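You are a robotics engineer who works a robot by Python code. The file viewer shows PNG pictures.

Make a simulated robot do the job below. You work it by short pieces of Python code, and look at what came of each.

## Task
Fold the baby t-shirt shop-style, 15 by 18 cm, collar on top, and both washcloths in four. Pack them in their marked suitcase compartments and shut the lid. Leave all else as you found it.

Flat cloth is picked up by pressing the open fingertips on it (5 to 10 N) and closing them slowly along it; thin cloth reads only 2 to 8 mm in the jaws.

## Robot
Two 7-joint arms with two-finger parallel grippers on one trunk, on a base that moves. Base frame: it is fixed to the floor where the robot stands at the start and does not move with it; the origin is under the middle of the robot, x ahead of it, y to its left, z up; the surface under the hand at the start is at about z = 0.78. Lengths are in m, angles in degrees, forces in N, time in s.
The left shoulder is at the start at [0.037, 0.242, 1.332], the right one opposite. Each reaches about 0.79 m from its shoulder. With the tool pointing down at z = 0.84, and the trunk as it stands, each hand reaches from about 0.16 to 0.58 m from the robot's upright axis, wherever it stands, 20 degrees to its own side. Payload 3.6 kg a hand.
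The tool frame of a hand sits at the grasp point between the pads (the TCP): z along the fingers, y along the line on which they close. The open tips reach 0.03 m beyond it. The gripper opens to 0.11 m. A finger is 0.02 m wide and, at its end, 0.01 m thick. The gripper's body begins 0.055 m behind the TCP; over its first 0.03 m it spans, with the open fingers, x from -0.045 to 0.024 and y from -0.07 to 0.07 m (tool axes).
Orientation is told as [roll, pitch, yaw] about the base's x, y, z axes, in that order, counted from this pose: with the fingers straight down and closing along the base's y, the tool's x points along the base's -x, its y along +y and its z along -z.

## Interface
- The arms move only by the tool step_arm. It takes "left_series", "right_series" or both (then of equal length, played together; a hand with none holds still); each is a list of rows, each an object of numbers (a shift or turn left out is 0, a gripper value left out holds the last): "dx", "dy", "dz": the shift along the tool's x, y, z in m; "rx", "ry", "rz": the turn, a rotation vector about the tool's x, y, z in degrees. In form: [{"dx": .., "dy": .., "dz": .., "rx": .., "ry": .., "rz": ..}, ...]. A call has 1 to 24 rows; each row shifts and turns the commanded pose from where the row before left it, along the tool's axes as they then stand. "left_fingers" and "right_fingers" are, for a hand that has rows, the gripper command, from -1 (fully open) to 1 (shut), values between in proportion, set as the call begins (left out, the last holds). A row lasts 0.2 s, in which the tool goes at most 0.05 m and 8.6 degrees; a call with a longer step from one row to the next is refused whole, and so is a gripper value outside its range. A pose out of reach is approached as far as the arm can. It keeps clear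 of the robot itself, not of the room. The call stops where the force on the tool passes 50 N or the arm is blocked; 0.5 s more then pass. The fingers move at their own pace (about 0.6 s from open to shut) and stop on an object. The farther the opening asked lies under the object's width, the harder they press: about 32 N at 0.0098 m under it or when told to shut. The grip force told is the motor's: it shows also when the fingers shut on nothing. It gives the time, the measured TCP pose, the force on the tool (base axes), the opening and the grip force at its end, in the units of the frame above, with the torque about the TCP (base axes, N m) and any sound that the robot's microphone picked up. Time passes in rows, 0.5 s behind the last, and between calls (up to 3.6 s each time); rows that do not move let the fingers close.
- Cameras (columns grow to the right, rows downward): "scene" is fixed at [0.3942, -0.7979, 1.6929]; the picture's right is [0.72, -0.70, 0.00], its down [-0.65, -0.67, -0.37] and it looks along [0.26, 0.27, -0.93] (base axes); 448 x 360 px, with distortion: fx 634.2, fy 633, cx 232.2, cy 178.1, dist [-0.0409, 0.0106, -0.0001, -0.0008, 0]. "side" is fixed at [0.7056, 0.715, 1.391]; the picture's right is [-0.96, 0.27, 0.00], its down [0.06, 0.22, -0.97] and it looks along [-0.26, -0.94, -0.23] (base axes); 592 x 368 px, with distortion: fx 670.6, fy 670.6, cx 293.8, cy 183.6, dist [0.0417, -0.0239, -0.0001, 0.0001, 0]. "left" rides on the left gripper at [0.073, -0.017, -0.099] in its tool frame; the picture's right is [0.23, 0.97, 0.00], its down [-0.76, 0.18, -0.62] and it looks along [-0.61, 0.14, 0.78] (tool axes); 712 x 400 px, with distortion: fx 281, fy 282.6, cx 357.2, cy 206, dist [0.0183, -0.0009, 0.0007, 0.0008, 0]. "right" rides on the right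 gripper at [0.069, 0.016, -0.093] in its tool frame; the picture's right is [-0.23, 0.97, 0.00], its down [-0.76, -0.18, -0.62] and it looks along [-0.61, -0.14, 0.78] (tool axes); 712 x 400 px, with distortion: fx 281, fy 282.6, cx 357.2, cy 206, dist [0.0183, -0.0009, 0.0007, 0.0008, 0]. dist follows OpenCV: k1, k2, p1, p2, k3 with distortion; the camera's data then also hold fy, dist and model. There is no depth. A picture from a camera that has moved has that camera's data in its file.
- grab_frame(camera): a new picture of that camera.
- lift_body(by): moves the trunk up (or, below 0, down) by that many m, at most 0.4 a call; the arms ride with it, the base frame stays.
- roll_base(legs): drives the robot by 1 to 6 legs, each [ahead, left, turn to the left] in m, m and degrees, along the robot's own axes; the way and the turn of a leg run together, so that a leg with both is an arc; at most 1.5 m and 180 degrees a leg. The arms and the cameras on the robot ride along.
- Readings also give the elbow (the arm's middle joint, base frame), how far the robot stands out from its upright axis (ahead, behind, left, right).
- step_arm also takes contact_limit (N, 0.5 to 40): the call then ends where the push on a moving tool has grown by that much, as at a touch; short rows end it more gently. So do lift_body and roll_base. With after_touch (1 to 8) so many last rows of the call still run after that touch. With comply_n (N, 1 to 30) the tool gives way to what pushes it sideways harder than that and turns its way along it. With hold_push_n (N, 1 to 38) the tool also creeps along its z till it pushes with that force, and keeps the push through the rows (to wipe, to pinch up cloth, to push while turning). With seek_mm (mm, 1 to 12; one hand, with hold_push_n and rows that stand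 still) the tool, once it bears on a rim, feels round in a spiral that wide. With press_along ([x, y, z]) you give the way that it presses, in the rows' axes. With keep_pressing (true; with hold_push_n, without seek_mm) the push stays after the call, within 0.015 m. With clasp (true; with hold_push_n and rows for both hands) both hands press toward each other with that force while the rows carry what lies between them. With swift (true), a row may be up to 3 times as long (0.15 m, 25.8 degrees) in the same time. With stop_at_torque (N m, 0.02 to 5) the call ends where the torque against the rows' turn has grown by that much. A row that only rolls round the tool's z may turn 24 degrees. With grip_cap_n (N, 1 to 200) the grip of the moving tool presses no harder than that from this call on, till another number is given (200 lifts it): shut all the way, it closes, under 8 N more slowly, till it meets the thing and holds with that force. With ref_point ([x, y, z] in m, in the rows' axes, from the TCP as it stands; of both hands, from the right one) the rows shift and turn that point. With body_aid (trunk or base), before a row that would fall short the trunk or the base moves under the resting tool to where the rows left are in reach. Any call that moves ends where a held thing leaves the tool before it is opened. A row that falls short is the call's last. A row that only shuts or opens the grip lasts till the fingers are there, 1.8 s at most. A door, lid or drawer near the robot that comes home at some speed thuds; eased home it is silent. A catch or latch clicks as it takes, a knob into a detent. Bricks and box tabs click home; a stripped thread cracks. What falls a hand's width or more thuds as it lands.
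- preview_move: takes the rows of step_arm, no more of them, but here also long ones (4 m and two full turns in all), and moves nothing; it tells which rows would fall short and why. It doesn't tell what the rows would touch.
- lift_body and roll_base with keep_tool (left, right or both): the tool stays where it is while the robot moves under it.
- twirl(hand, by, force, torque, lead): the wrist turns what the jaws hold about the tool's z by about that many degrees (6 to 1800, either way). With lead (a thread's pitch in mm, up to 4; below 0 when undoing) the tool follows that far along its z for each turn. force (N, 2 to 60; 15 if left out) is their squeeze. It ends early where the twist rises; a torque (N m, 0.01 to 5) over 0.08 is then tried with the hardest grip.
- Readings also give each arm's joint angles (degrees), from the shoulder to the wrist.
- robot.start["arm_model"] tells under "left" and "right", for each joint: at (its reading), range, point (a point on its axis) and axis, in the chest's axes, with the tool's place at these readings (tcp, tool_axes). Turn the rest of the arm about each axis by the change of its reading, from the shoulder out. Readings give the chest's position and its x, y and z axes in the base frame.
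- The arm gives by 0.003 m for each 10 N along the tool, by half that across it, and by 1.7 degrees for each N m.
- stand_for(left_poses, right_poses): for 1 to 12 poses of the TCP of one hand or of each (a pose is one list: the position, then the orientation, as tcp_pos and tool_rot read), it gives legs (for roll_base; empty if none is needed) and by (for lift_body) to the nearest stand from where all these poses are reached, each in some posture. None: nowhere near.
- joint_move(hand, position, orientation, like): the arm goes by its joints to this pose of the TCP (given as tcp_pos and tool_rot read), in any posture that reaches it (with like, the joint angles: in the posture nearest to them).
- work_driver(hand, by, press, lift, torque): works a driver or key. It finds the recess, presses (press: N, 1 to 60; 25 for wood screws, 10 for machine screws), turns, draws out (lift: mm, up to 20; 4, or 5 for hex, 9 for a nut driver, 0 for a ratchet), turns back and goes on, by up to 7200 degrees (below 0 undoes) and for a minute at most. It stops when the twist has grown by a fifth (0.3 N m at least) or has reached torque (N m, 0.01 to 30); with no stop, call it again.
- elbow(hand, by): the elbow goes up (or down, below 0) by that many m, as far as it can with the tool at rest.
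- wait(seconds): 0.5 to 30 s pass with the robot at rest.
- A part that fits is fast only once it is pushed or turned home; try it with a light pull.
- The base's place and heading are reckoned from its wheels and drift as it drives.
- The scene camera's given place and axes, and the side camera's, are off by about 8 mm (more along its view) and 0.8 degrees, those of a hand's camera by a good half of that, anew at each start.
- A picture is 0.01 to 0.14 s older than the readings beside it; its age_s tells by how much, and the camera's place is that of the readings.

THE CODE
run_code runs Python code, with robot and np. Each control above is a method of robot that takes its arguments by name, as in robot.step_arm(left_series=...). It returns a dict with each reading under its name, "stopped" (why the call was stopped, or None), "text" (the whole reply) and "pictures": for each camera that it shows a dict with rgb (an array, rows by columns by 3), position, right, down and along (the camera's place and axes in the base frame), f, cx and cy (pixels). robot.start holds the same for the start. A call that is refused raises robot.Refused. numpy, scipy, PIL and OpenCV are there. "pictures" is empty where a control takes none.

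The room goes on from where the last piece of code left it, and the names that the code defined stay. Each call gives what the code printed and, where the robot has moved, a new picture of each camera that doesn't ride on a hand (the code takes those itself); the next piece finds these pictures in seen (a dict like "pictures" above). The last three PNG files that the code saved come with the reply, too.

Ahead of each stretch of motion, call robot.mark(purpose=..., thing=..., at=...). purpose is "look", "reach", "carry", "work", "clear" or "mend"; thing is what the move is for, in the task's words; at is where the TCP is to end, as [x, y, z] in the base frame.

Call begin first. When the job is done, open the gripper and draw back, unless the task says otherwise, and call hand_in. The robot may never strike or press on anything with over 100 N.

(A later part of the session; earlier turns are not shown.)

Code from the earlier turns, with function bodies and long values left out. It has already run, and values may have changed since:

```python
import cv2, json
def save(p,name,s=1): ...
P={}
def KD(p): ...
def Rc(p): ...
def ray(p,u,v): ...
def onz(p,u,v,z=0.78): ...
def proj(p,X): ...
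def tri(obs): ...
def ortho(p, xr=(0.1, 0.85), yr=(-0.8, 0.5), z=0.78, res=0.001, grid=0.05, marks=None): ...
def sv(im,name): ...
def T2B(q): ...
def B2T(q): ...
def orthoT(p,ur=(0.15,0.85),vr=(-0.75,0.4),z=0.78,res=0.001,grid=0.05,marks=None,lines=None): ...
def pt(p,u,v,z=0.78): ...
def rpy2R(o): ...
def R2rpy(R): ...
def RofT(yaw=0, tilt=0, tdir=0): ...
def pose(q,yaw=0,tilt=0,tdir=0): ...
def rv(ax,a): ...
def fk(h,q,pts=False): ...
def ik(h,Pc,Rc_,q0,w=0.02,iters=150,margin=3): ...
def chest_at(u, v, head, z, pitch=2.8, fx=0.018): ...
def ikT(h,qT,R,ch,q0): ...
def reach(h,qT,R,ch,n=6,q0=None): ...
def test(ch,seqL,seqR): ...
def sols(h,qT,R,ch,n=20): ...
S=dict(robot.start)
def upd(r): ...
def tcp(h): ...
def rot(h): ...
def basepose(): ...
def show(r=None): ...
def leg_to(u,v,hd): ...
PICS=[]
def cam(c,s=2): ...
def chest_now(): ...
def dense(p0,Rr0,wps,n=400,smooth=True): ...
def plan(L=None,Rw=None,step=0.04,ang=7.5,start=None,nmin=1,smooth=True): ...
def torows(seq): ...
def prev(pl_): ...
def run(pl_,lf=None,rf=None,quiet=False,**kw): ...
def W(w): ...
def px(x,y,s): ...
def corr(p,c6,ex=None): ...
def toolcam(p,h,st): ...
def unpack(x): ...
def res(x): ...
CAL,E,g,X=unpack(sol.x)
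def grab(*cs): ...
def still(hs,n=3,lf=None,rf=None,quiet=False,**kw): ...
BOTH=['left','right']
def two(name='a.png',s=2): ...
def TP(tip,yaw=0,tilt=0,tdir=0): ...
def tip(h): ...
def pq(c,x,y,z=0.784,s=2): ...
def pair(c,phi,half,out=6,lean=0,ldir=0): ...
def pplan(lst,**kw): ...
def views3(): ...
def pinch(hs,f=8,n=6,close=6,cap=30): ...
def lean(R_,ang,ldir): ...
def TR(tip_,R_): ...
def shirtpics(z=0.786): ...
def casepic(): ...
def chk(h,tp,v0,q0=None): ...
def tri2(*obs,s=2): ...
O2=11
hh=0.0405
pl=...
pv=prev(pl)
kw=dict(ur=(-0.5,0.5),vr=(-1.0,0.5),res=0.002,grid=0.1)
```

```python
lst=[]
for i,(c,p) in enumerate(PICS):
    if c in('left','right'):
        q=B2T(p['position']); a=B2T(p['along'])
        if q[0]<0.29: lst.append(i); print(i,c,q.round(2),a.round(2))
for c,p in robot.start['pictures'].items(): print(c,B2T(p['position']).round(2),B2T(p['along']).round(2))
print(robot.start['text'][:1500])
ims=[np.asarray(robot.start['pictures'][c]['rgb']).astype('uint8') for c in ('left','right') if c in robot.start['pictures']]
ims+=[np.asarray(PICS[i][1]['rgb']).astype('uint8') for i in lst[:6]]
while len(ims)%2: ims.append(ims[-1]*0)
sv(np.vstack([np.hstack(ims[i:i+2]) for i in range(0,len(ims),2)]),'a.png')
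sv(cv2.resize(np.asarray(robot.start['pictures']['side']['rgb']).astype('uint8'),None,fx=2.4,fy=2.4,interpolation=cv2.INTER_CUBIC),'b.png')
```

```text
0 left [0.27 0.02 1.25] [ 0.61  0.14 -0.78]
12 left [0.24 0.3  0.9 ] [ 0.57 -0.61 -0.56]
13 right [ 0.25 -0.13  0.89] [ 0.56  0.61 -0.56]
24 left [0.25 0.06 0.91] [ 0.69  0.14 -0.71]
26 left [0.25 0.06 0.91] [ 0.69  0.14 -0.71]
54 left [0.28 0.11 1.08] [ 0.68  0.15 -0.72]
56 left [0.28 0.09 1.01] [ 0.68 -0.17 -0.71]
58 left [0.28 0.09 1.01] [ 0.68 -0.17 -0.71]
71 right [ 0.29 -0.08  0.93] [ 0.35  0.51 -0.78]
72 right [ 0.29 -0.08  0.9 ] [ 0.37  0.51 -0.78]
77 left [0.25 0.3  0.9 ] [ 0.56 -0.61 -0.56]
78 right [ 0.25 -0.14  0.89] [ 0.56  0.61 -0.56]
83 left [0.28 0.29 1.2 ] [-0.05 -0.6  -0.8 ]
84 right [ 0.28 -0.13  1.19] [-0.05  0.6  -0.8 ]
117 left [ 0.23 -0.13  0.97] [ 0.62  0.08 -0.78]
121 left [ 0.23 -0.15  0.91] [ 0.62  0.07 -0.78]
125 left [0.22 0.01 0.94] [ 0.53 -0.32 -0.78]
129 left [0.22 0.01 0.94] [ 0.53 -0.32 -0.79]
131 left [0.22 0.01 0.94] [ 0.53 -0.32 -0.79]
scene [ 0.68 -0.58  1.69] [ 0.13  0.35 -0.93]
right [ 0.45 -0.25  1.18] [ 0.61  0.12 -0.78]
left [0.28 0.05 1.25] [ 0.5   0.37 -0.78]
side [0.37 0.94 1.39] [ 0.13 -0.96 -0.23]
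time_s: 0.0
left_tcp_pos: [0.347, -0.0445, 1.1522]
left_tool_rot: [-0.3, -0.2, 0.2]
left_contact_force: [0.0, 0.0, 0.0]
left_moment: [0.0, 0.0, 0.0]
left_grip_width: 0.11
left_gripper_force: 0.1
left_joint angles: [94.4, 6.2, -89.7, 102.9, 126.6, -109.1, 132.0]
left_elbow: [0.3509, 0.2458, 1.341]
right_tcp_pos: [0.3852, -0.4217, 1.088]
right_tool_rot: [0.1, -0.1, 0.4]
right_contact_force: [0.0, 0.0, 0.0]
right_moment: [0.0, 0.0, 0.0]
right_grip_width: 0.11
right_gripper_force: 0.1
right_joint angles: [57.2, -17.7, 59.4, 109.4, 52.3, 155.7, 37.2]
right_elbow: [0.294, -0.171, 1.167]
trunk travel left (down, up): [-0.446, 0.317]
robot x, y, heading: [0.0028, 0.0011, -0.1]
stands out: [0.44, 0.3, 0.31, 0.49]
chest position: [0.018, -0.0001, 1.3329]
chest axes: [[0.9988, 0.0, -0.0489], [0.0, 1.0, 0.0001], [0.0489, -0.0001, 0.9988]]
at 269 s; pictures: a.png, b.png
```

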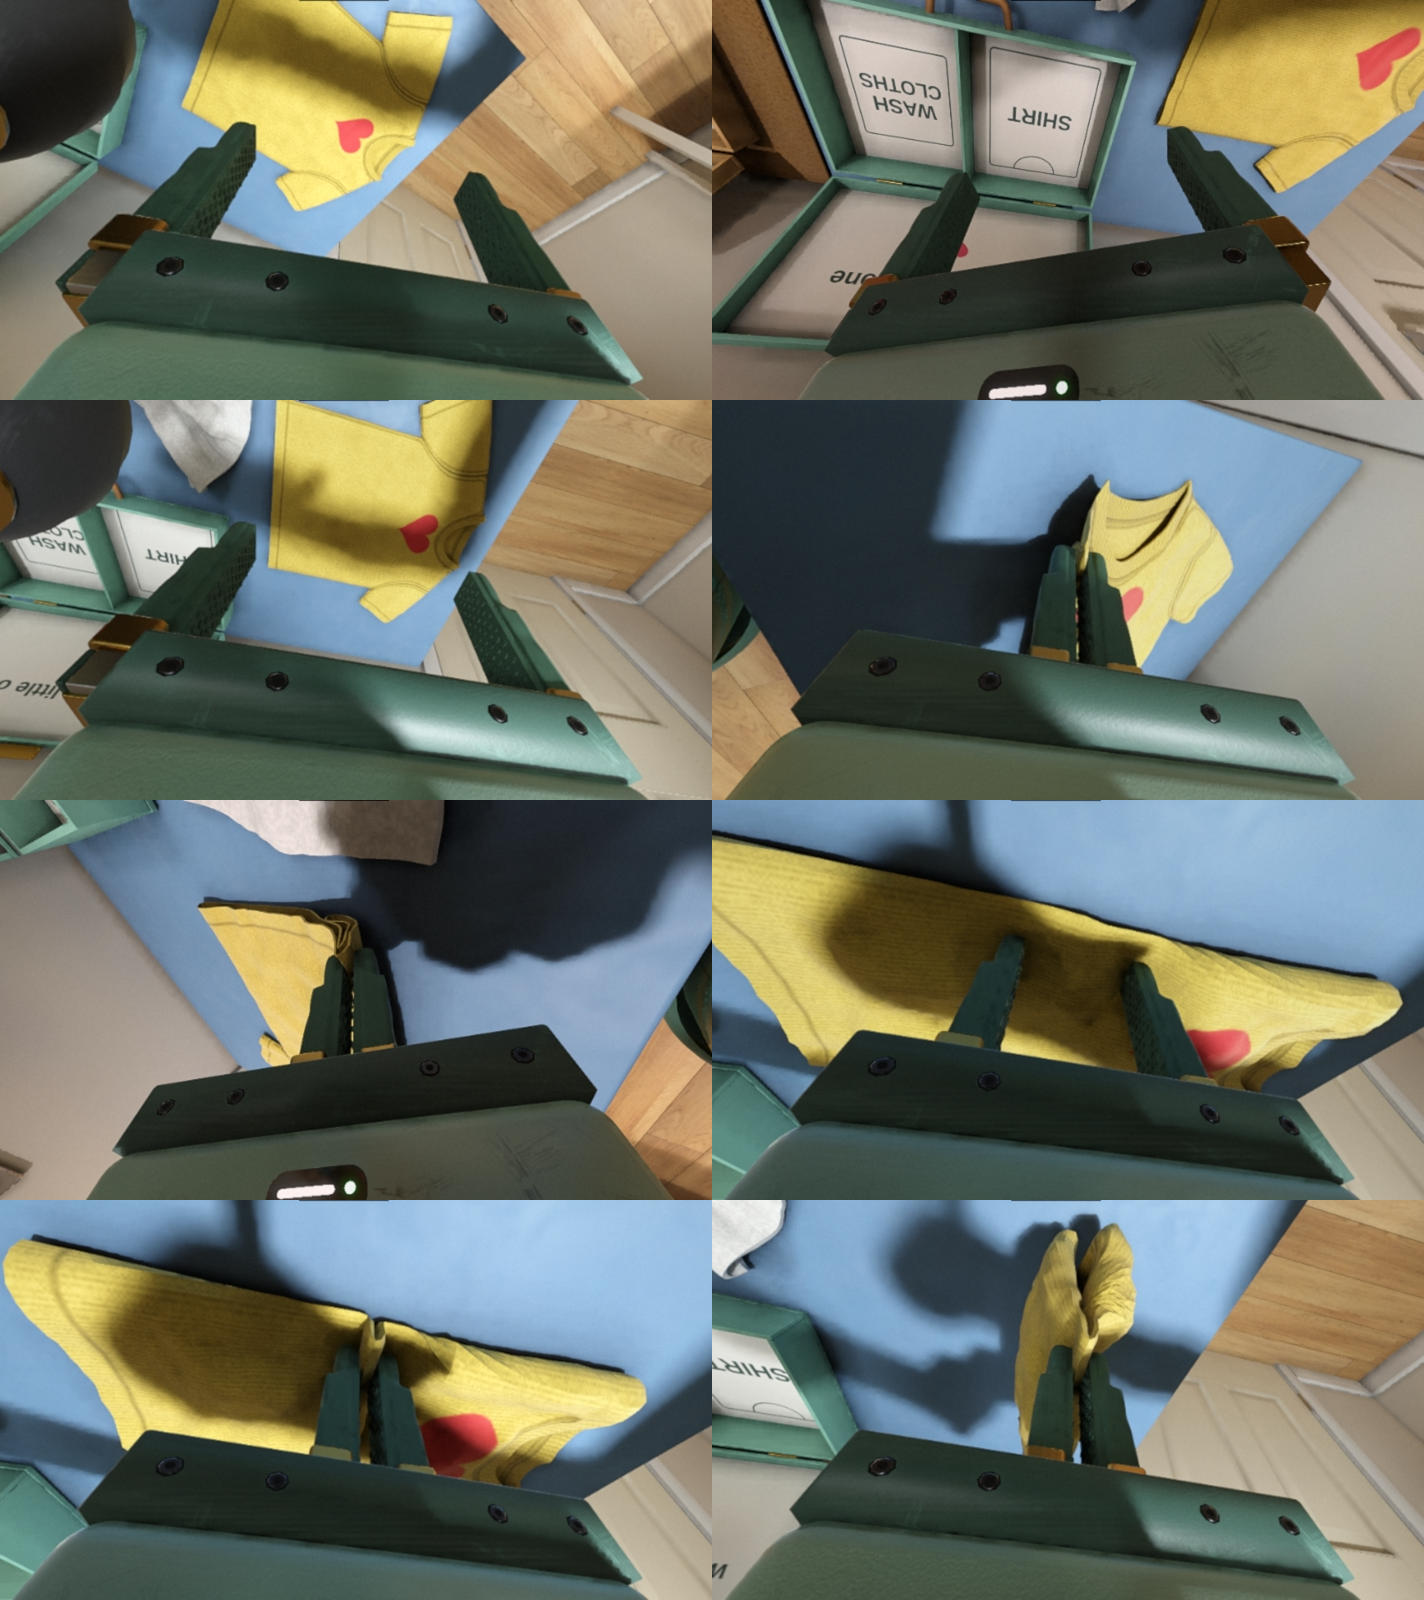

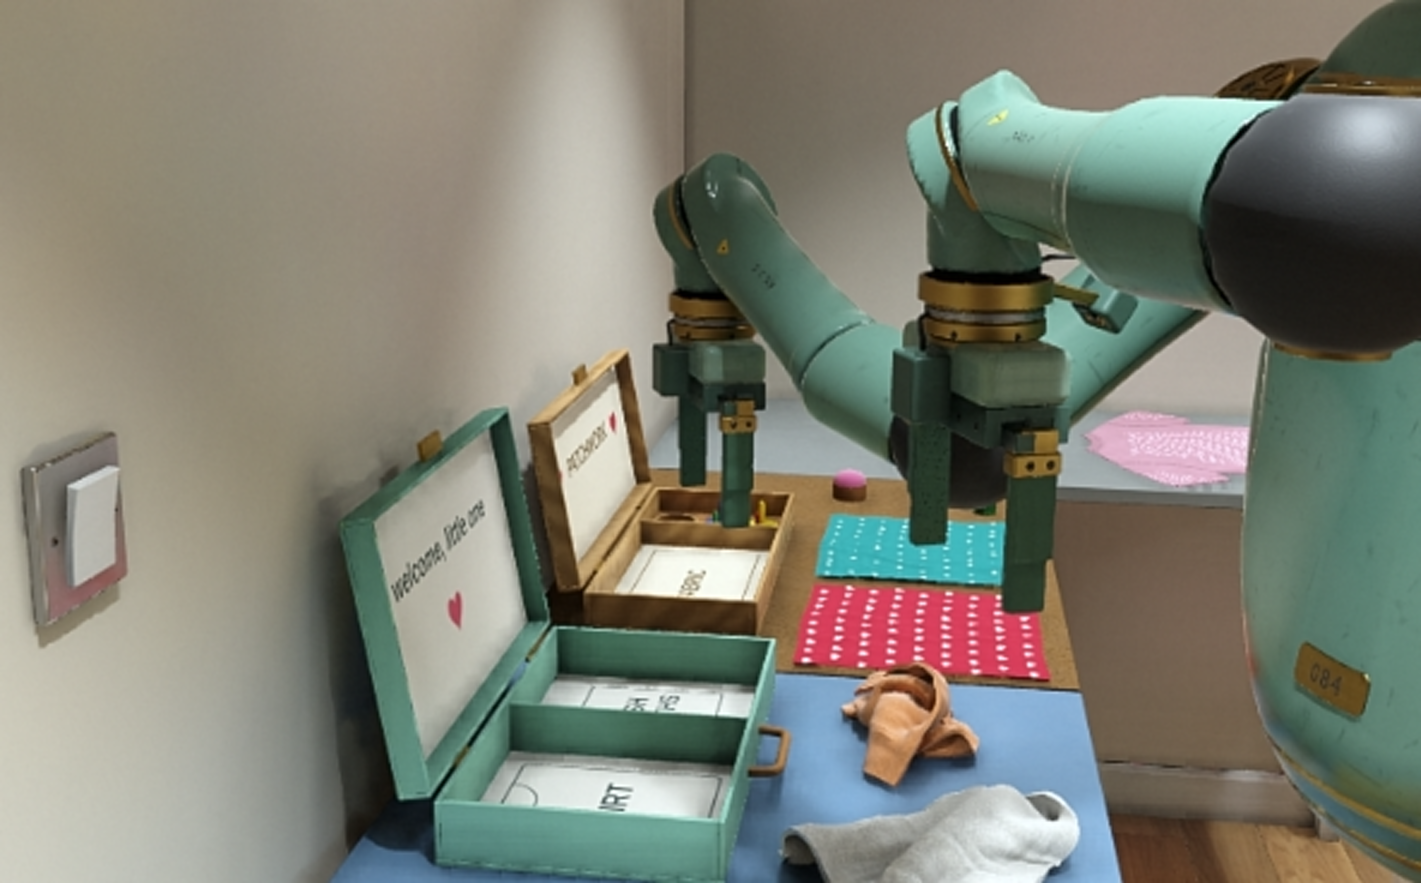

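```python
p0=corr(robot.start['pictures']['left'],CAL['left']); print('left front corner',pt(p0,524,58,0.78))
p1=corr(robot.start['pictures']['right'],CAL['right']); print('right end',pt(p1,815-712,160,0.78),pt(p1,745-712,10,0.78))
vc=-0.452
WP=[(0.56,0.968,10),(0.635,0.945,20),(0.668,0.915,25),(0.685,0.895,25),(0.66,0.872,25),(0.62,0.845,25),(0.58,0.822,25),(0.552,0.812,23)]
for v0 in [-0.36,-0.38,-0.42]:
    print(v0)
    for u,z,l in WP[2:5]+WP[-1:]:
        a,b=pair([u,vc,z],90,hh,O2,l,0); print(' ',u,chk('left',a,v0),chk('right',b,v0))
```

```text
left front corner [0.2064 0.3004 0.78  ]
right end [ 0.7465 -0.6183  0.78  ] [ 0.5428 -0.6217  0.78  ]
-0.36
  0.668 (array([ 78,  -5, -59,  53,  69, -91, -16]), 0.0001) (array([ 92,  29, -89,  77,  92, -72, -21]), 0.0001)
  0.685 (array([ 79,  -9, -59,  43,  67, -83, -24]), 0.0001) (array([ 90,  26, -88,  70,  92, -69, -26]), 0.0)
  0.66 (array([ 74,  -4, -61,  54,  65, -86, -17]), 0.0002) (array([ 88,  30, -90,  77,  87, -67, -21]), 0.0)
  0.552 (array([ 62,   5, -69,  82,  63, -94,   3]), 0.0) (array([ 83,  39, -98, 101,  73, -66,  -1]), 0.0)
-0.38
  0.668 (array([ 77,  -2, -58,  58,  70, -93, -16]), 0.0) (array([ 92,  27, -89,  76,  92, -72, -19]), 0.0001)
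  0.685 (array([ 78,  -5, -58,  48,  67, -86, -23]), 0.0) (array([ 90,  24, -89,  69,  91, -70, -24]), 0.0)
  0.66 (array([ 73,  -1, -60,  58,  66, -88, -17]), 0.0001) (array([ 88,  27, -91,  76,  87, -68, -19]), 0.0)
  0.552 (array([ 61,   9, -68,  85,  63, -95,   2]), 0.0) (array([ 84,  36, -99, 100,  72, -67,   2]), 0.0)
-0.42
  0.668 (array([ 75,   5, -56,  65,  72, -95, -16]), 0.0002) (array([ 93,  21, -90,  73,  91, -73, -16]), 0.0001)
  0.685 (array([ 75,   2, -56,  56,  69, -89, -23]), 0.0001) (array([ 90,  18, -90,  66,  90, -70, -21]), 0.0)
  0.66 (array([ 70,   5, -58,  65,  67, -90, -18]), 0.0) (array([ 89,  21, -92,  73,  86, -69, -15]), 0.0)
  0.552 (array([ 59,  15, -66,  91,  64, -95,   0]), 0.0) (array([  85,   29, -100,   98,   72,  -69,    7]), 0.0)
at 269 s; pictures: none, as the robot has not moved
```

```python
robot.mark(purpose='carry',thing='grey washcloth to its compartment',at=list(T2B([0.545,-0.41,0.84])))
r=upd(robot.roll_base(legs=[leg_to(0.0,-0.37,0)])); show(r)
views3()
kw=dict(ur=(0.28,0.76),vr=(-0.64,-0.28),res=0.0006,grid=0.02)
sv(np.hstack([orthoT(P['left'],z=0.785,**kw),orthoT(P['right'],z=0.785,**kw)]),'c.png')
```

```text
stopped: None | t 271.5
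left T [ 0.442  -0.317   0.9964] z [-0.   -0.19 -0.98] x [ 0.    0.98 -0.19] F [ 0.2  0.1 -0.5] w 0.0042 gf 32.1 q [  84   24  -69  108  124 -120   31] el [ 0.37 -0.01  1.1 ]
right T [ 0.4413 -0.4107  0.9962] z [-0.01  0.2  -0.98] x [-0.   -0.98 -0.2 ] F [ 0.   0.  -0.3] w 0.0076 gf 19.4 q [107  28 -96 109 124 -88  16] el [ 0.36 -0.73  1.2 ]
base [ 0.001 -0.36  -0.1  ] chest [ 0.059 -0.361  1.172] pitch 9.3
at 272 s; pictures: scene, side, a.png, b.png, c.png
```

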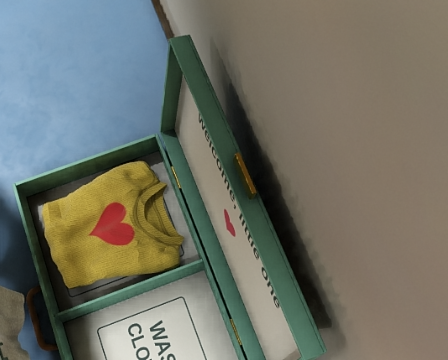

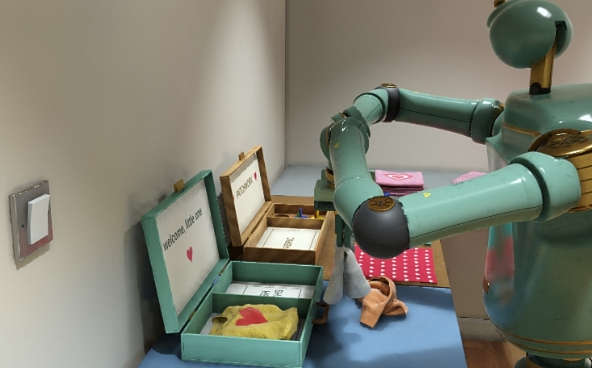

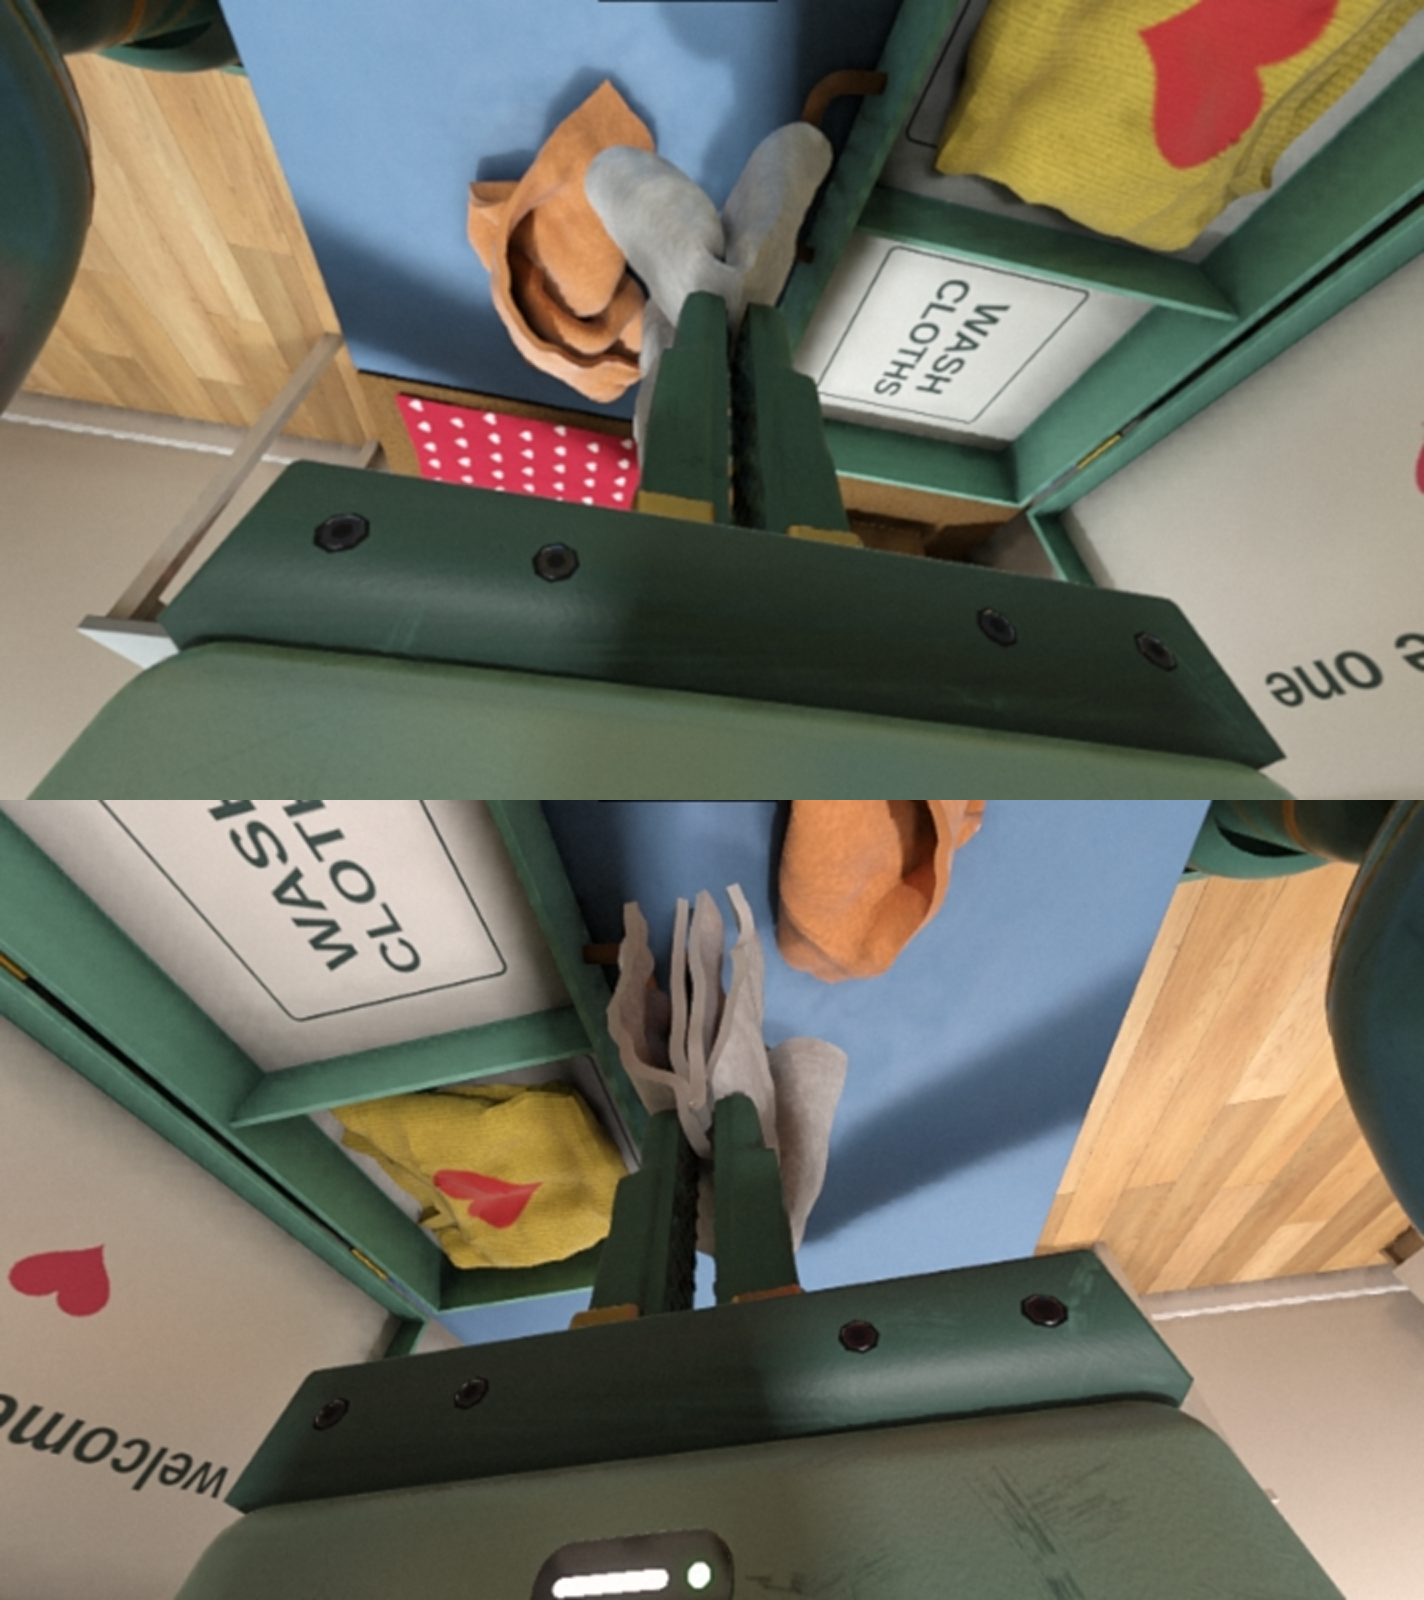

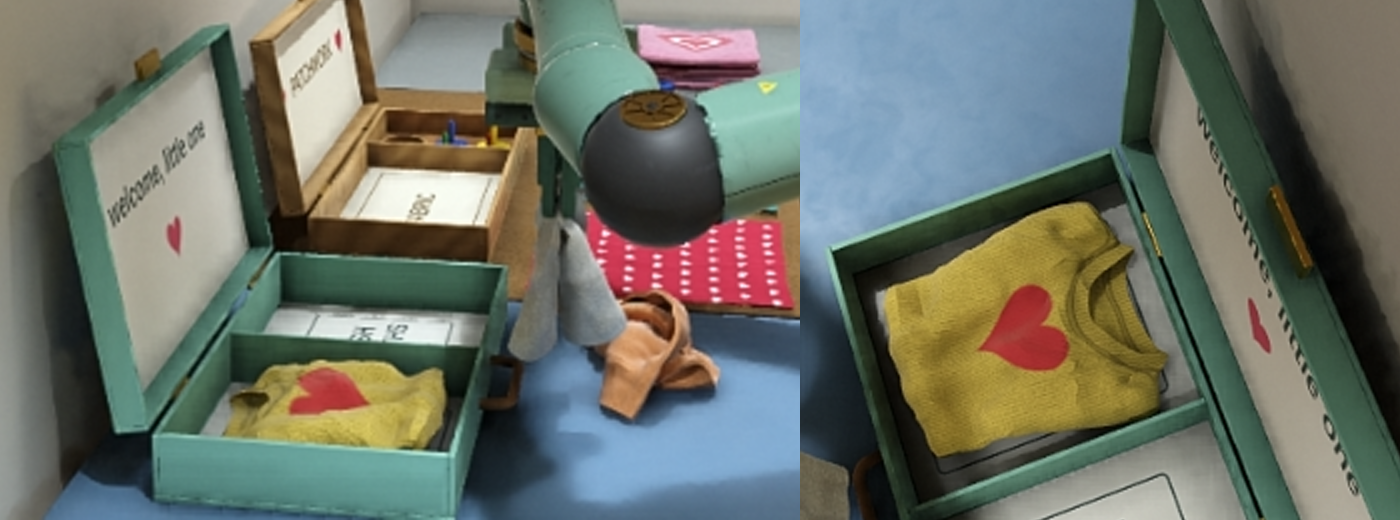

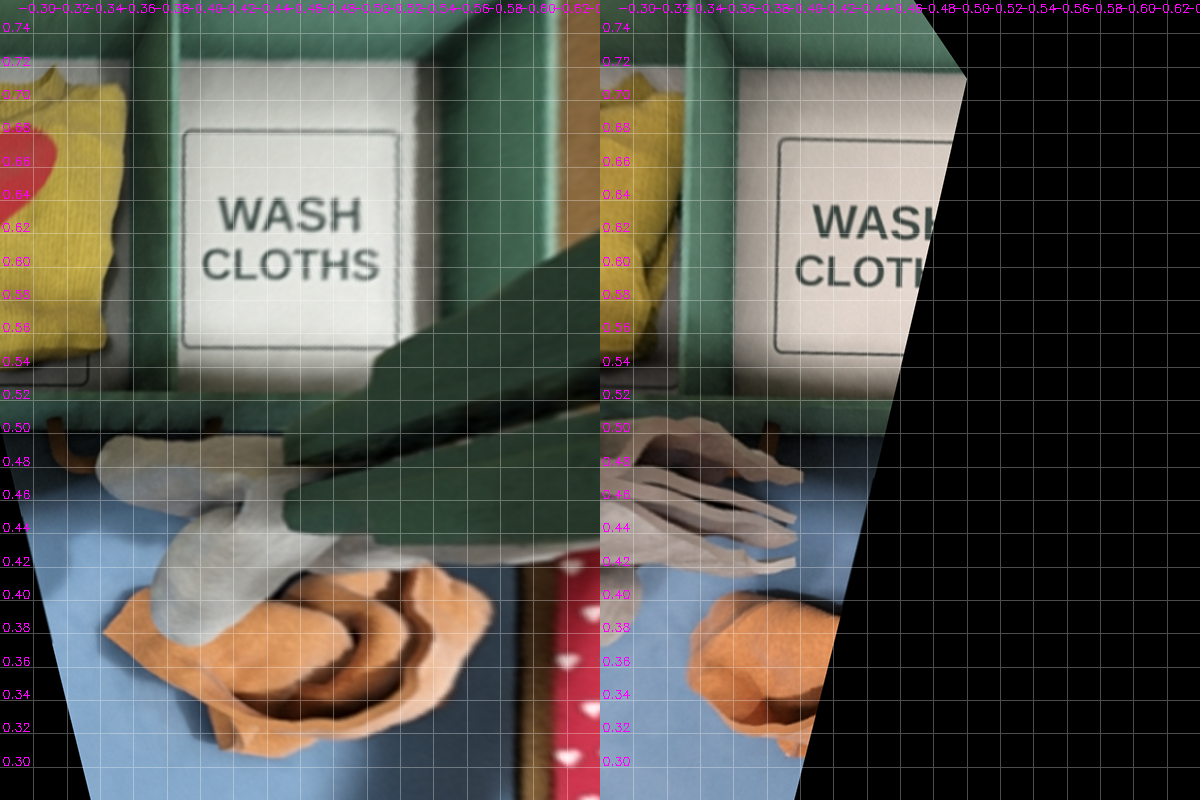

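```python
vc=-0.453
pl=pplan([([u,v,z],90,hh,O2,l,0) for u,v,z,l in [(0.54,-0.43,0.968,10),(0.61,vc,0.948,20),(0.648,vc,0.915,25),(0.675,vc,0.897,25)]],step=0.025)
pv=prev(pl)
if 'every row' in pv['text']:
    run(pl,lf=1,rf=1)
    views3()
```

```text
preview 11 rows: every row is in reach
stopped: None | t 274.3
left T [ 0.6622 -0.4061  0.9244] z [ 0.41 -0.19 -0.89] x [ 0.08  0.98 -0.17] F [ 0.5  0.4 -0.1] w 0.004 gf 31.8 q [ 80  -5 -64  50  71 -85 -19] el [ 0.37 -0.17  1.08]
right T [ 0.6615 -0.4989  0.9238] z [ 0.41  0.19 -0.89] x [ 0.08 -0.98 -0.17] F [-0.1 -0.   0. ] w 0.0076 gf 19.2 q [ 90  28 -89  74  91 -70 -23] el [ 0.36 -0.72  1.12]
base [ 0.001 -0.36  -0.1  ] chest [ 0.059 -0.361  1.172] pitch 9.3
at 274 s; pictures: scene, side, a.png, b.png
```

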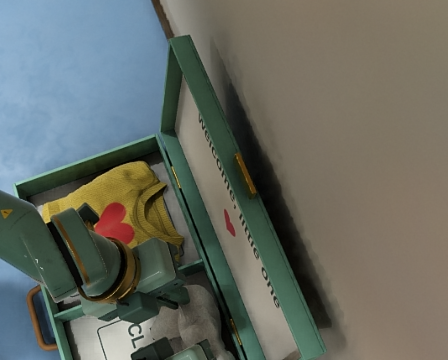

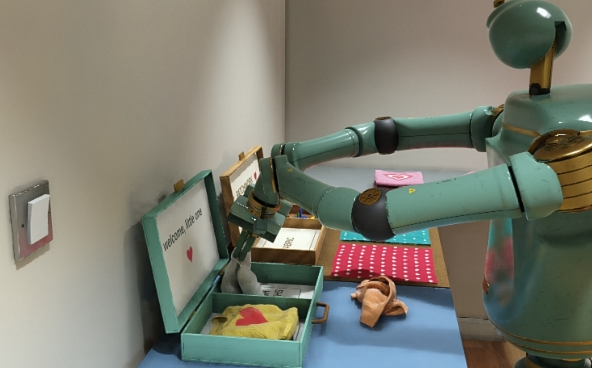

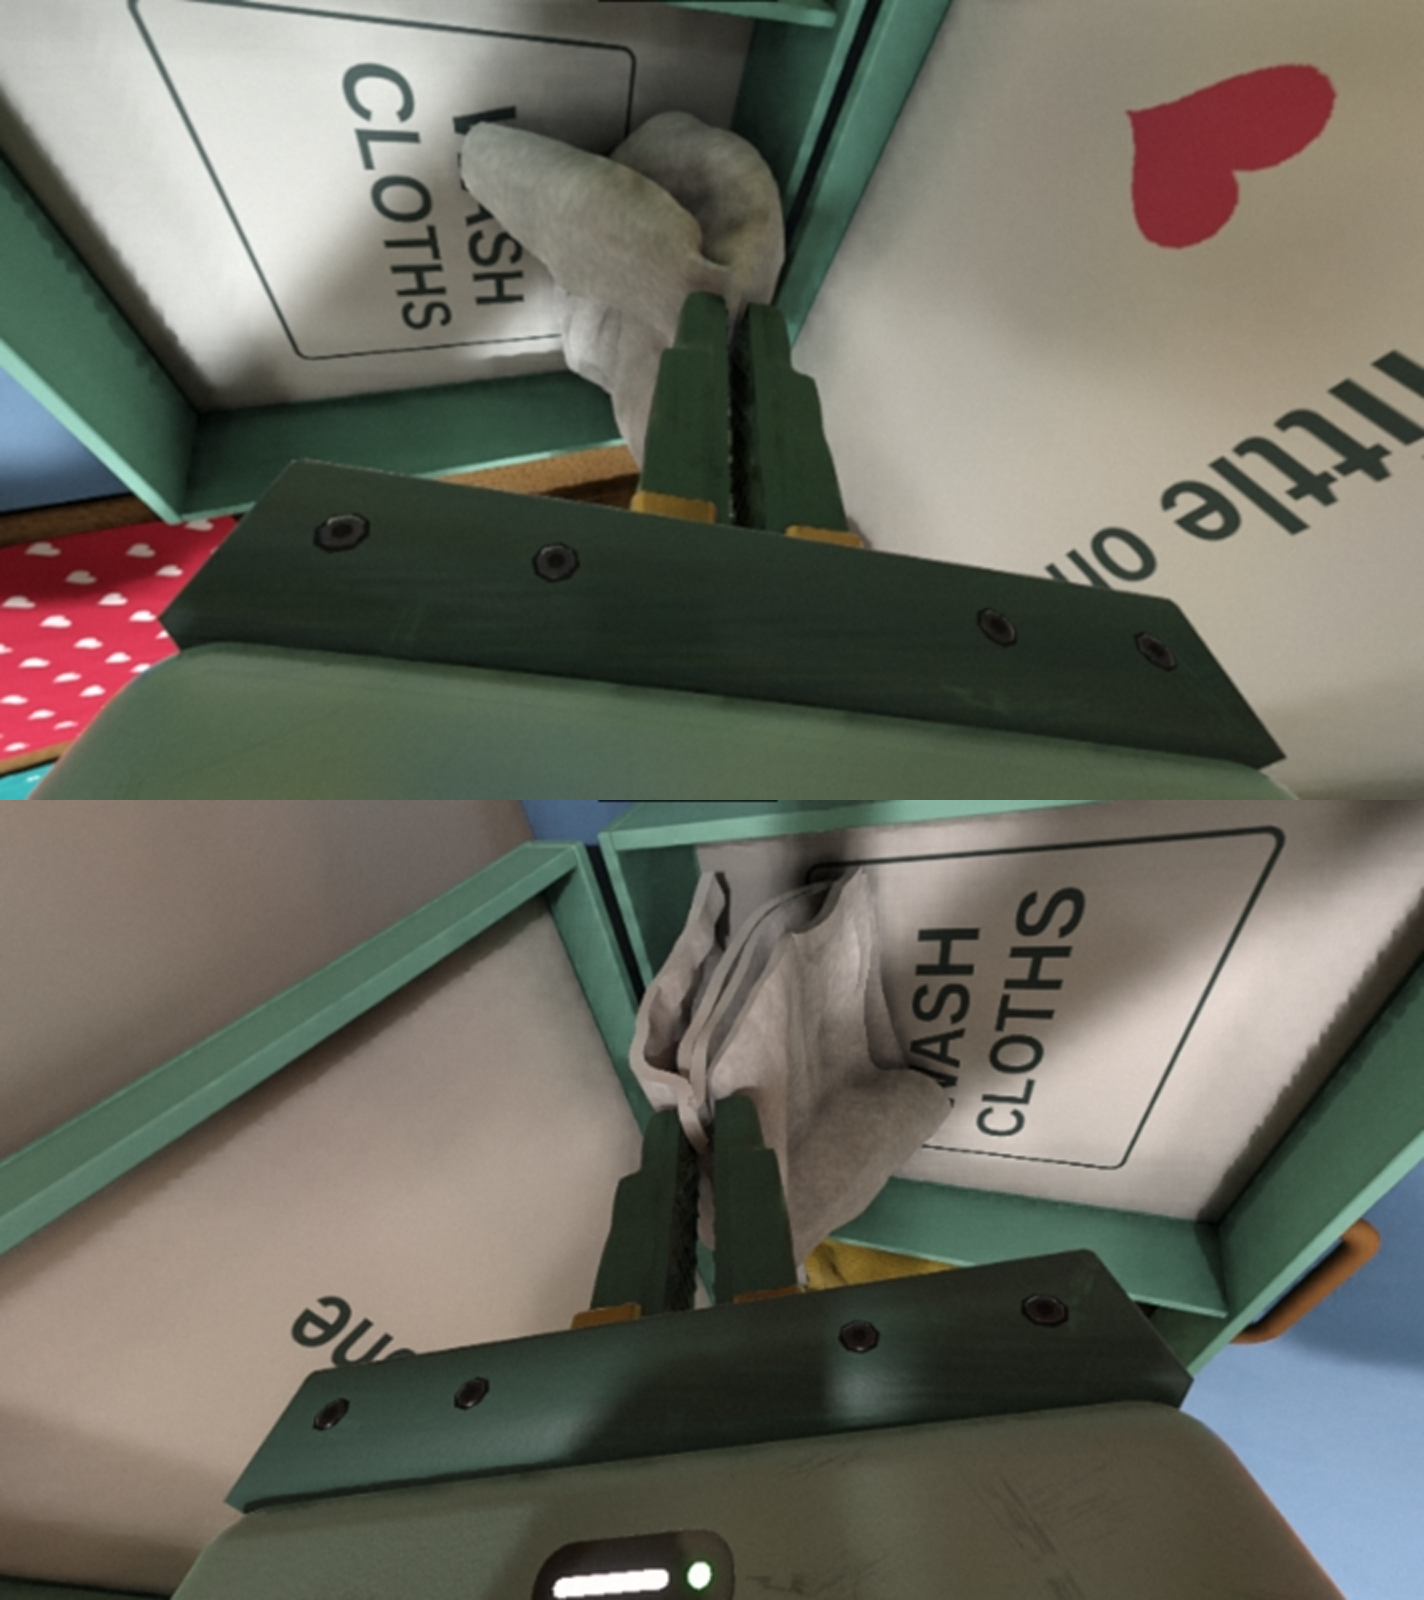

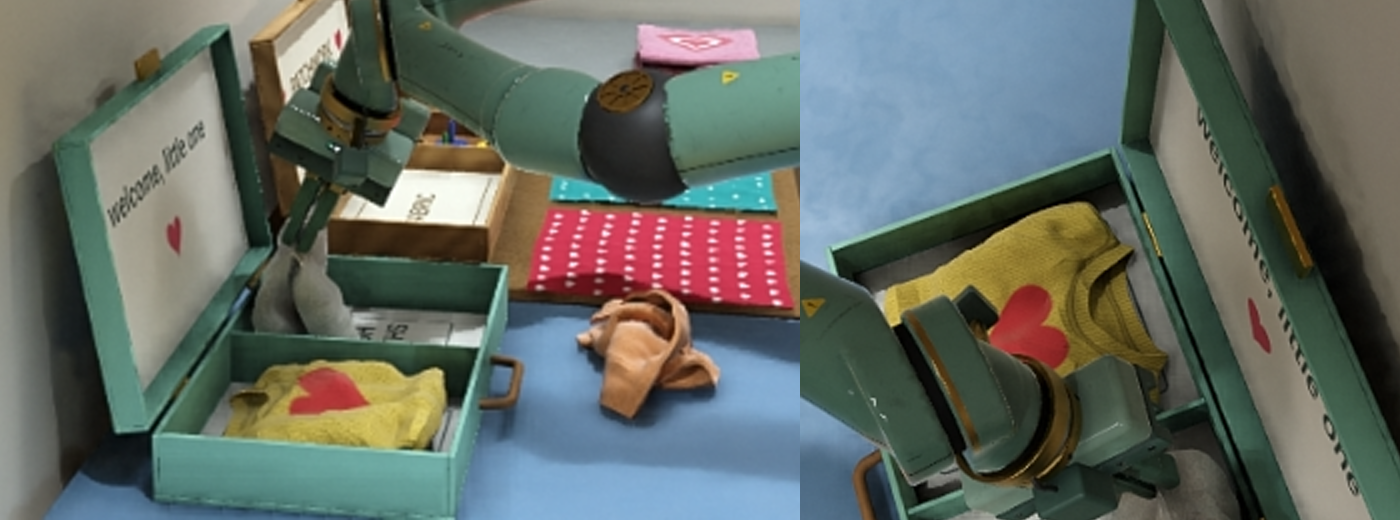

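```python
pl=pplan([([u,vc,z],90,hh,O2,l,0) for u,z,l in [(0.686,0.919,30),(0.694,0.915,32),(0.690,0.899,32)]],step=0.012)
pv=prev(pl)
if 'every row' in pv['text']:
    run(pl,lf=1,rf=1)
    views3()
    kw=dict(ur=(0.50,0.76),vr=(-0.58,-0.33),res=0.0004,grid=0.02)
    sv(np.hstack([orthoT(P['left'],z=0.787,**kw),orthoT(P['right'],z=0.787,**kw)]),'c.png')
```

```text
preview 5 rows: every row is in reach
stopped: None | t 276.1
left T [ 0.6744 -0.4074  0.9227] z [ 0.53 -0.19 -0.83] x [ 0.1   0.98 -0.16] F [ 0.4  0.5 -0.1] w 0.004 gf 31.8 q [ 78  -4 -67  53  62 -78 -17] el [ 0.37 -0.17  1.07]
right T [ 0.6753 -0.4988  0.9235] z [ 0.52  0.19 -0.83] x [ 0.1  -0.98 -0.16] F [-0.1 -0.   0.1] w 0.0074 gf 18.9 q [ 90  29 -90  76  81 -63 -22] el [ 0.36 -0.73  1.12]
base [ 0.001 -0.36  -0.1  ] chest [ 0.059 -0.361  1.173] pitch 9.3
at 276 s; pictures: scene, side, a.png, b.png, c.png
```

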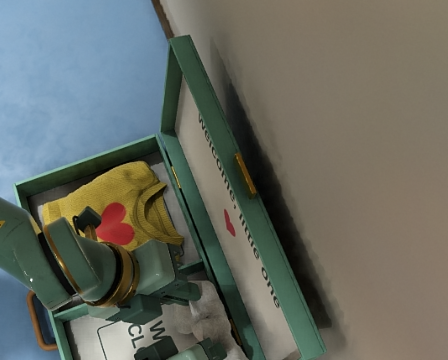

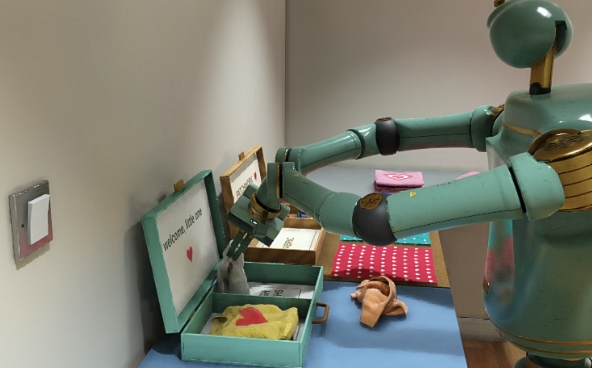

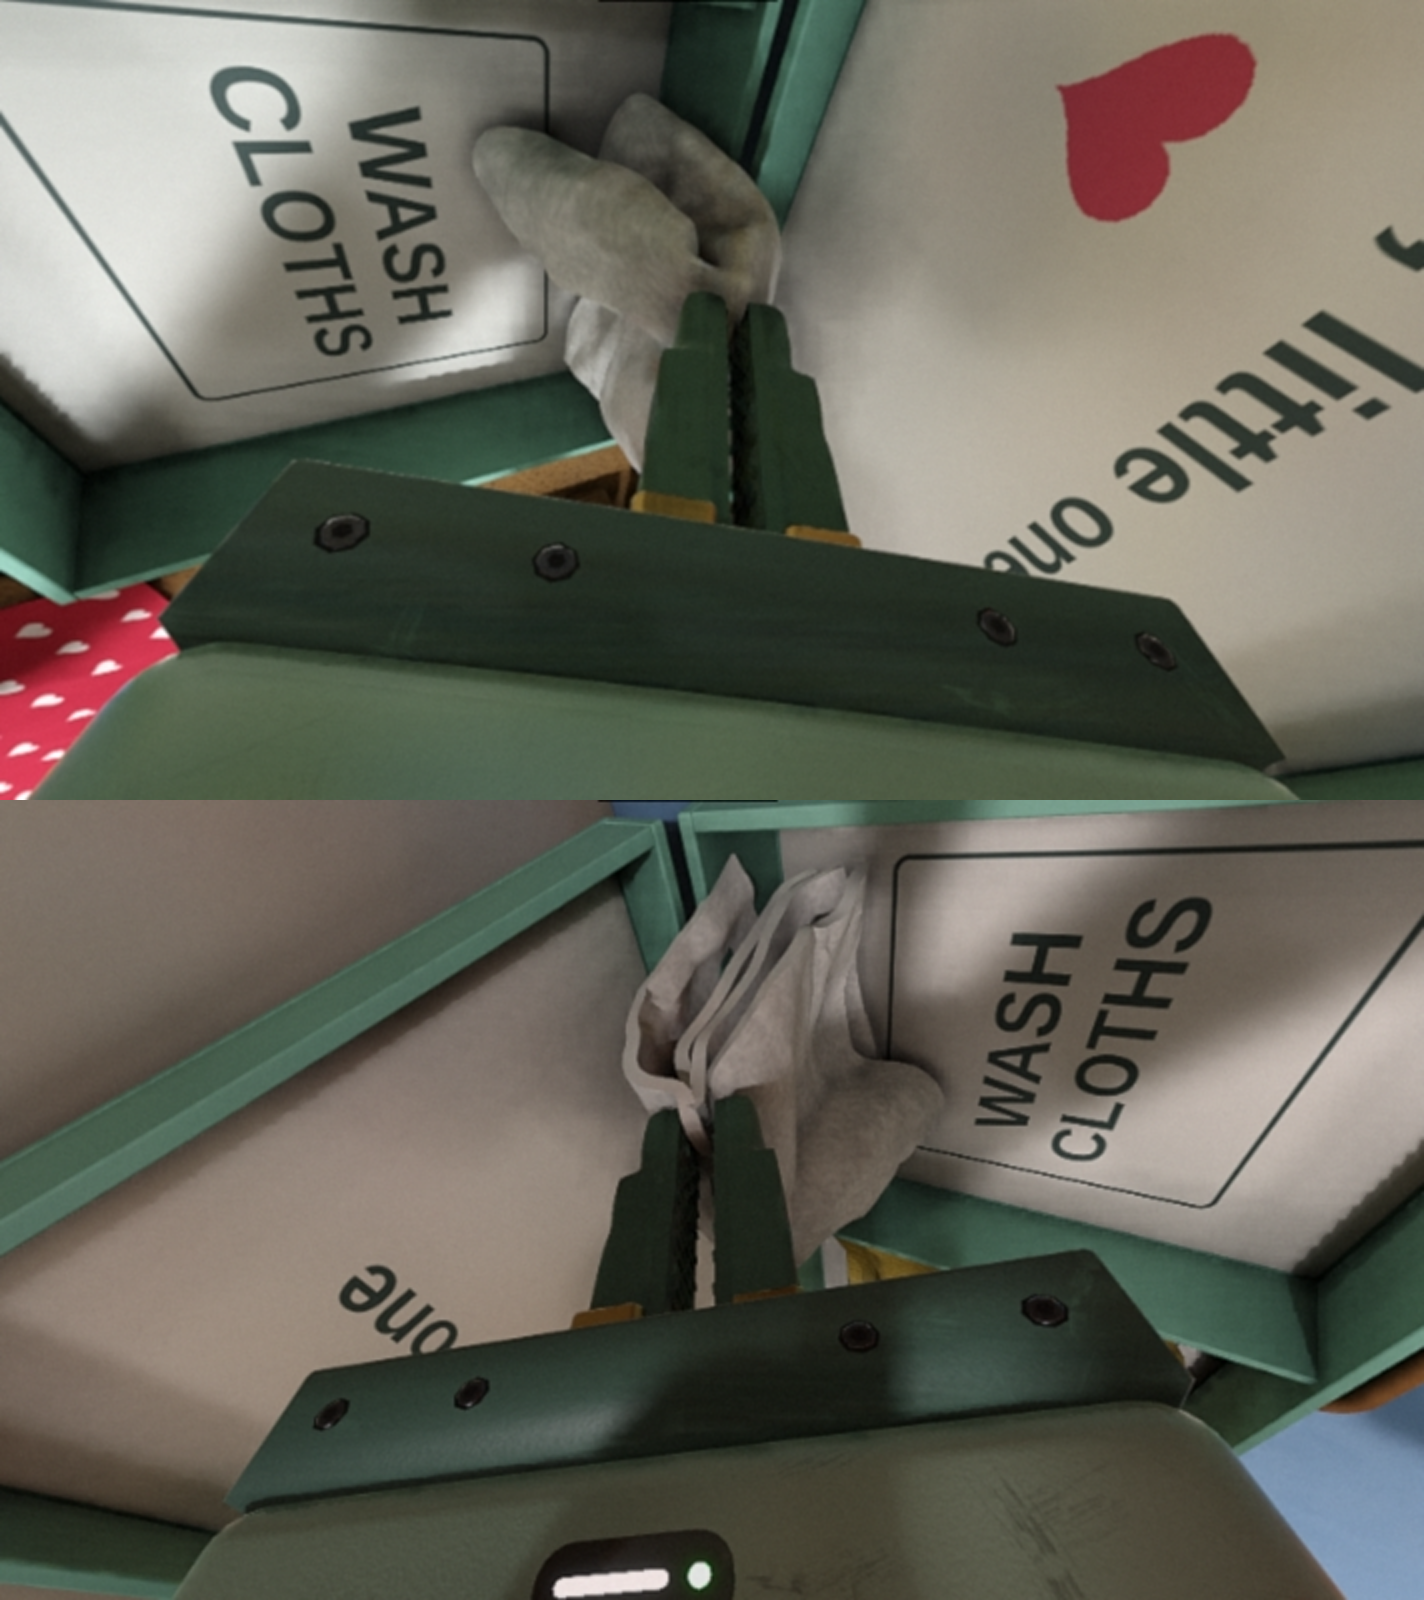

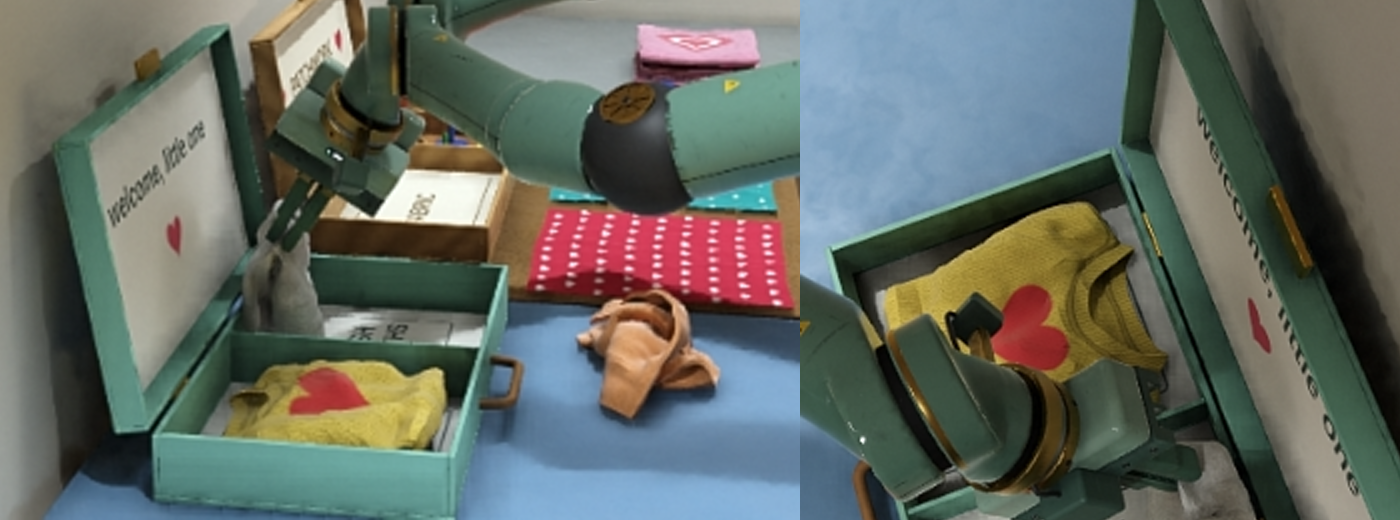

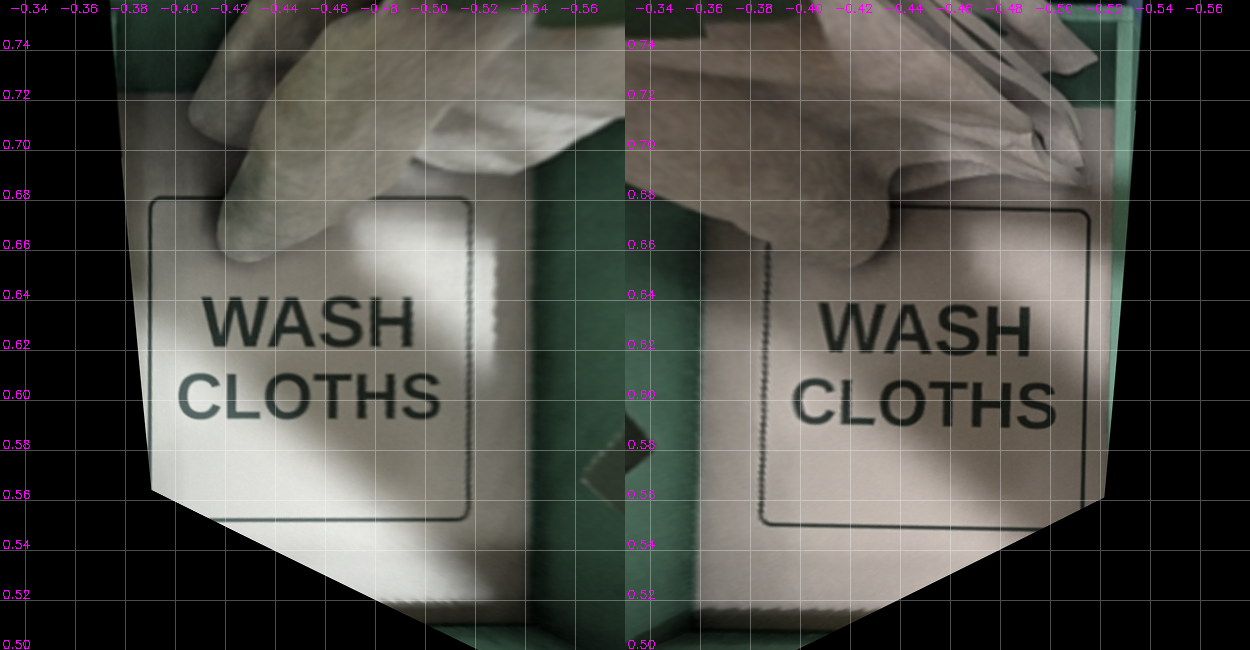

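```python
pl=pplan([([u,v,z],90,hh,O2,l,0) for u,v,z,l in [(0.66,vc,0.894,32),(0.62,vc-0.002,0.872,32),(0.585,vc-0.003,0.845,29),(0.56,vc-0.003,0.826,26)]],step=0.018)
pv=prev(pl)
if 'every row' in pv['text']:
    run(pl,lf=1,rf=1)
    views3()
    kw=dict(ur=(0.50,0.76),vr=(-0.58,-0.33),res=0.0004,grid=0.02)
    sv(np.hstack([orthoT(P['left'],z=0.795,**kw),orthoT(P['right'],z=0.795,**kw)]),'c.png')
```

```text
preview 9 rows: every row is in reach
stopped: None | t 278.4
left T [ 0.546  -0.4104  0.8529] z [ 0.43 -0.19 -0.88] x [ 0.08  0.98 -0.17] F [ 0.3  0.7 -0.4] w 0.004 gf 31.4 q [ 64   6 -72  84  62 -94   6] el [ 0.34 -0.11  1.  ]
right T [ 0.5467 -0.5023  0.8527] z [ 0.43  0.19 -0.88] x [ 0.08 -0.98 -0.17] F [-0.1 -0.3 -0.3] w 0.0074 gf 18.6 q [ 82  40 -95 103  70 -68   0] el [ 0.32 -0.78  1.09]
base [ 0.001 -0.36  -0.1  ] chest [ 0.059 -0.361  1.173] pitch 9.3
at 278 s; pictures: scene, side, a.png, b.png, c.png
```

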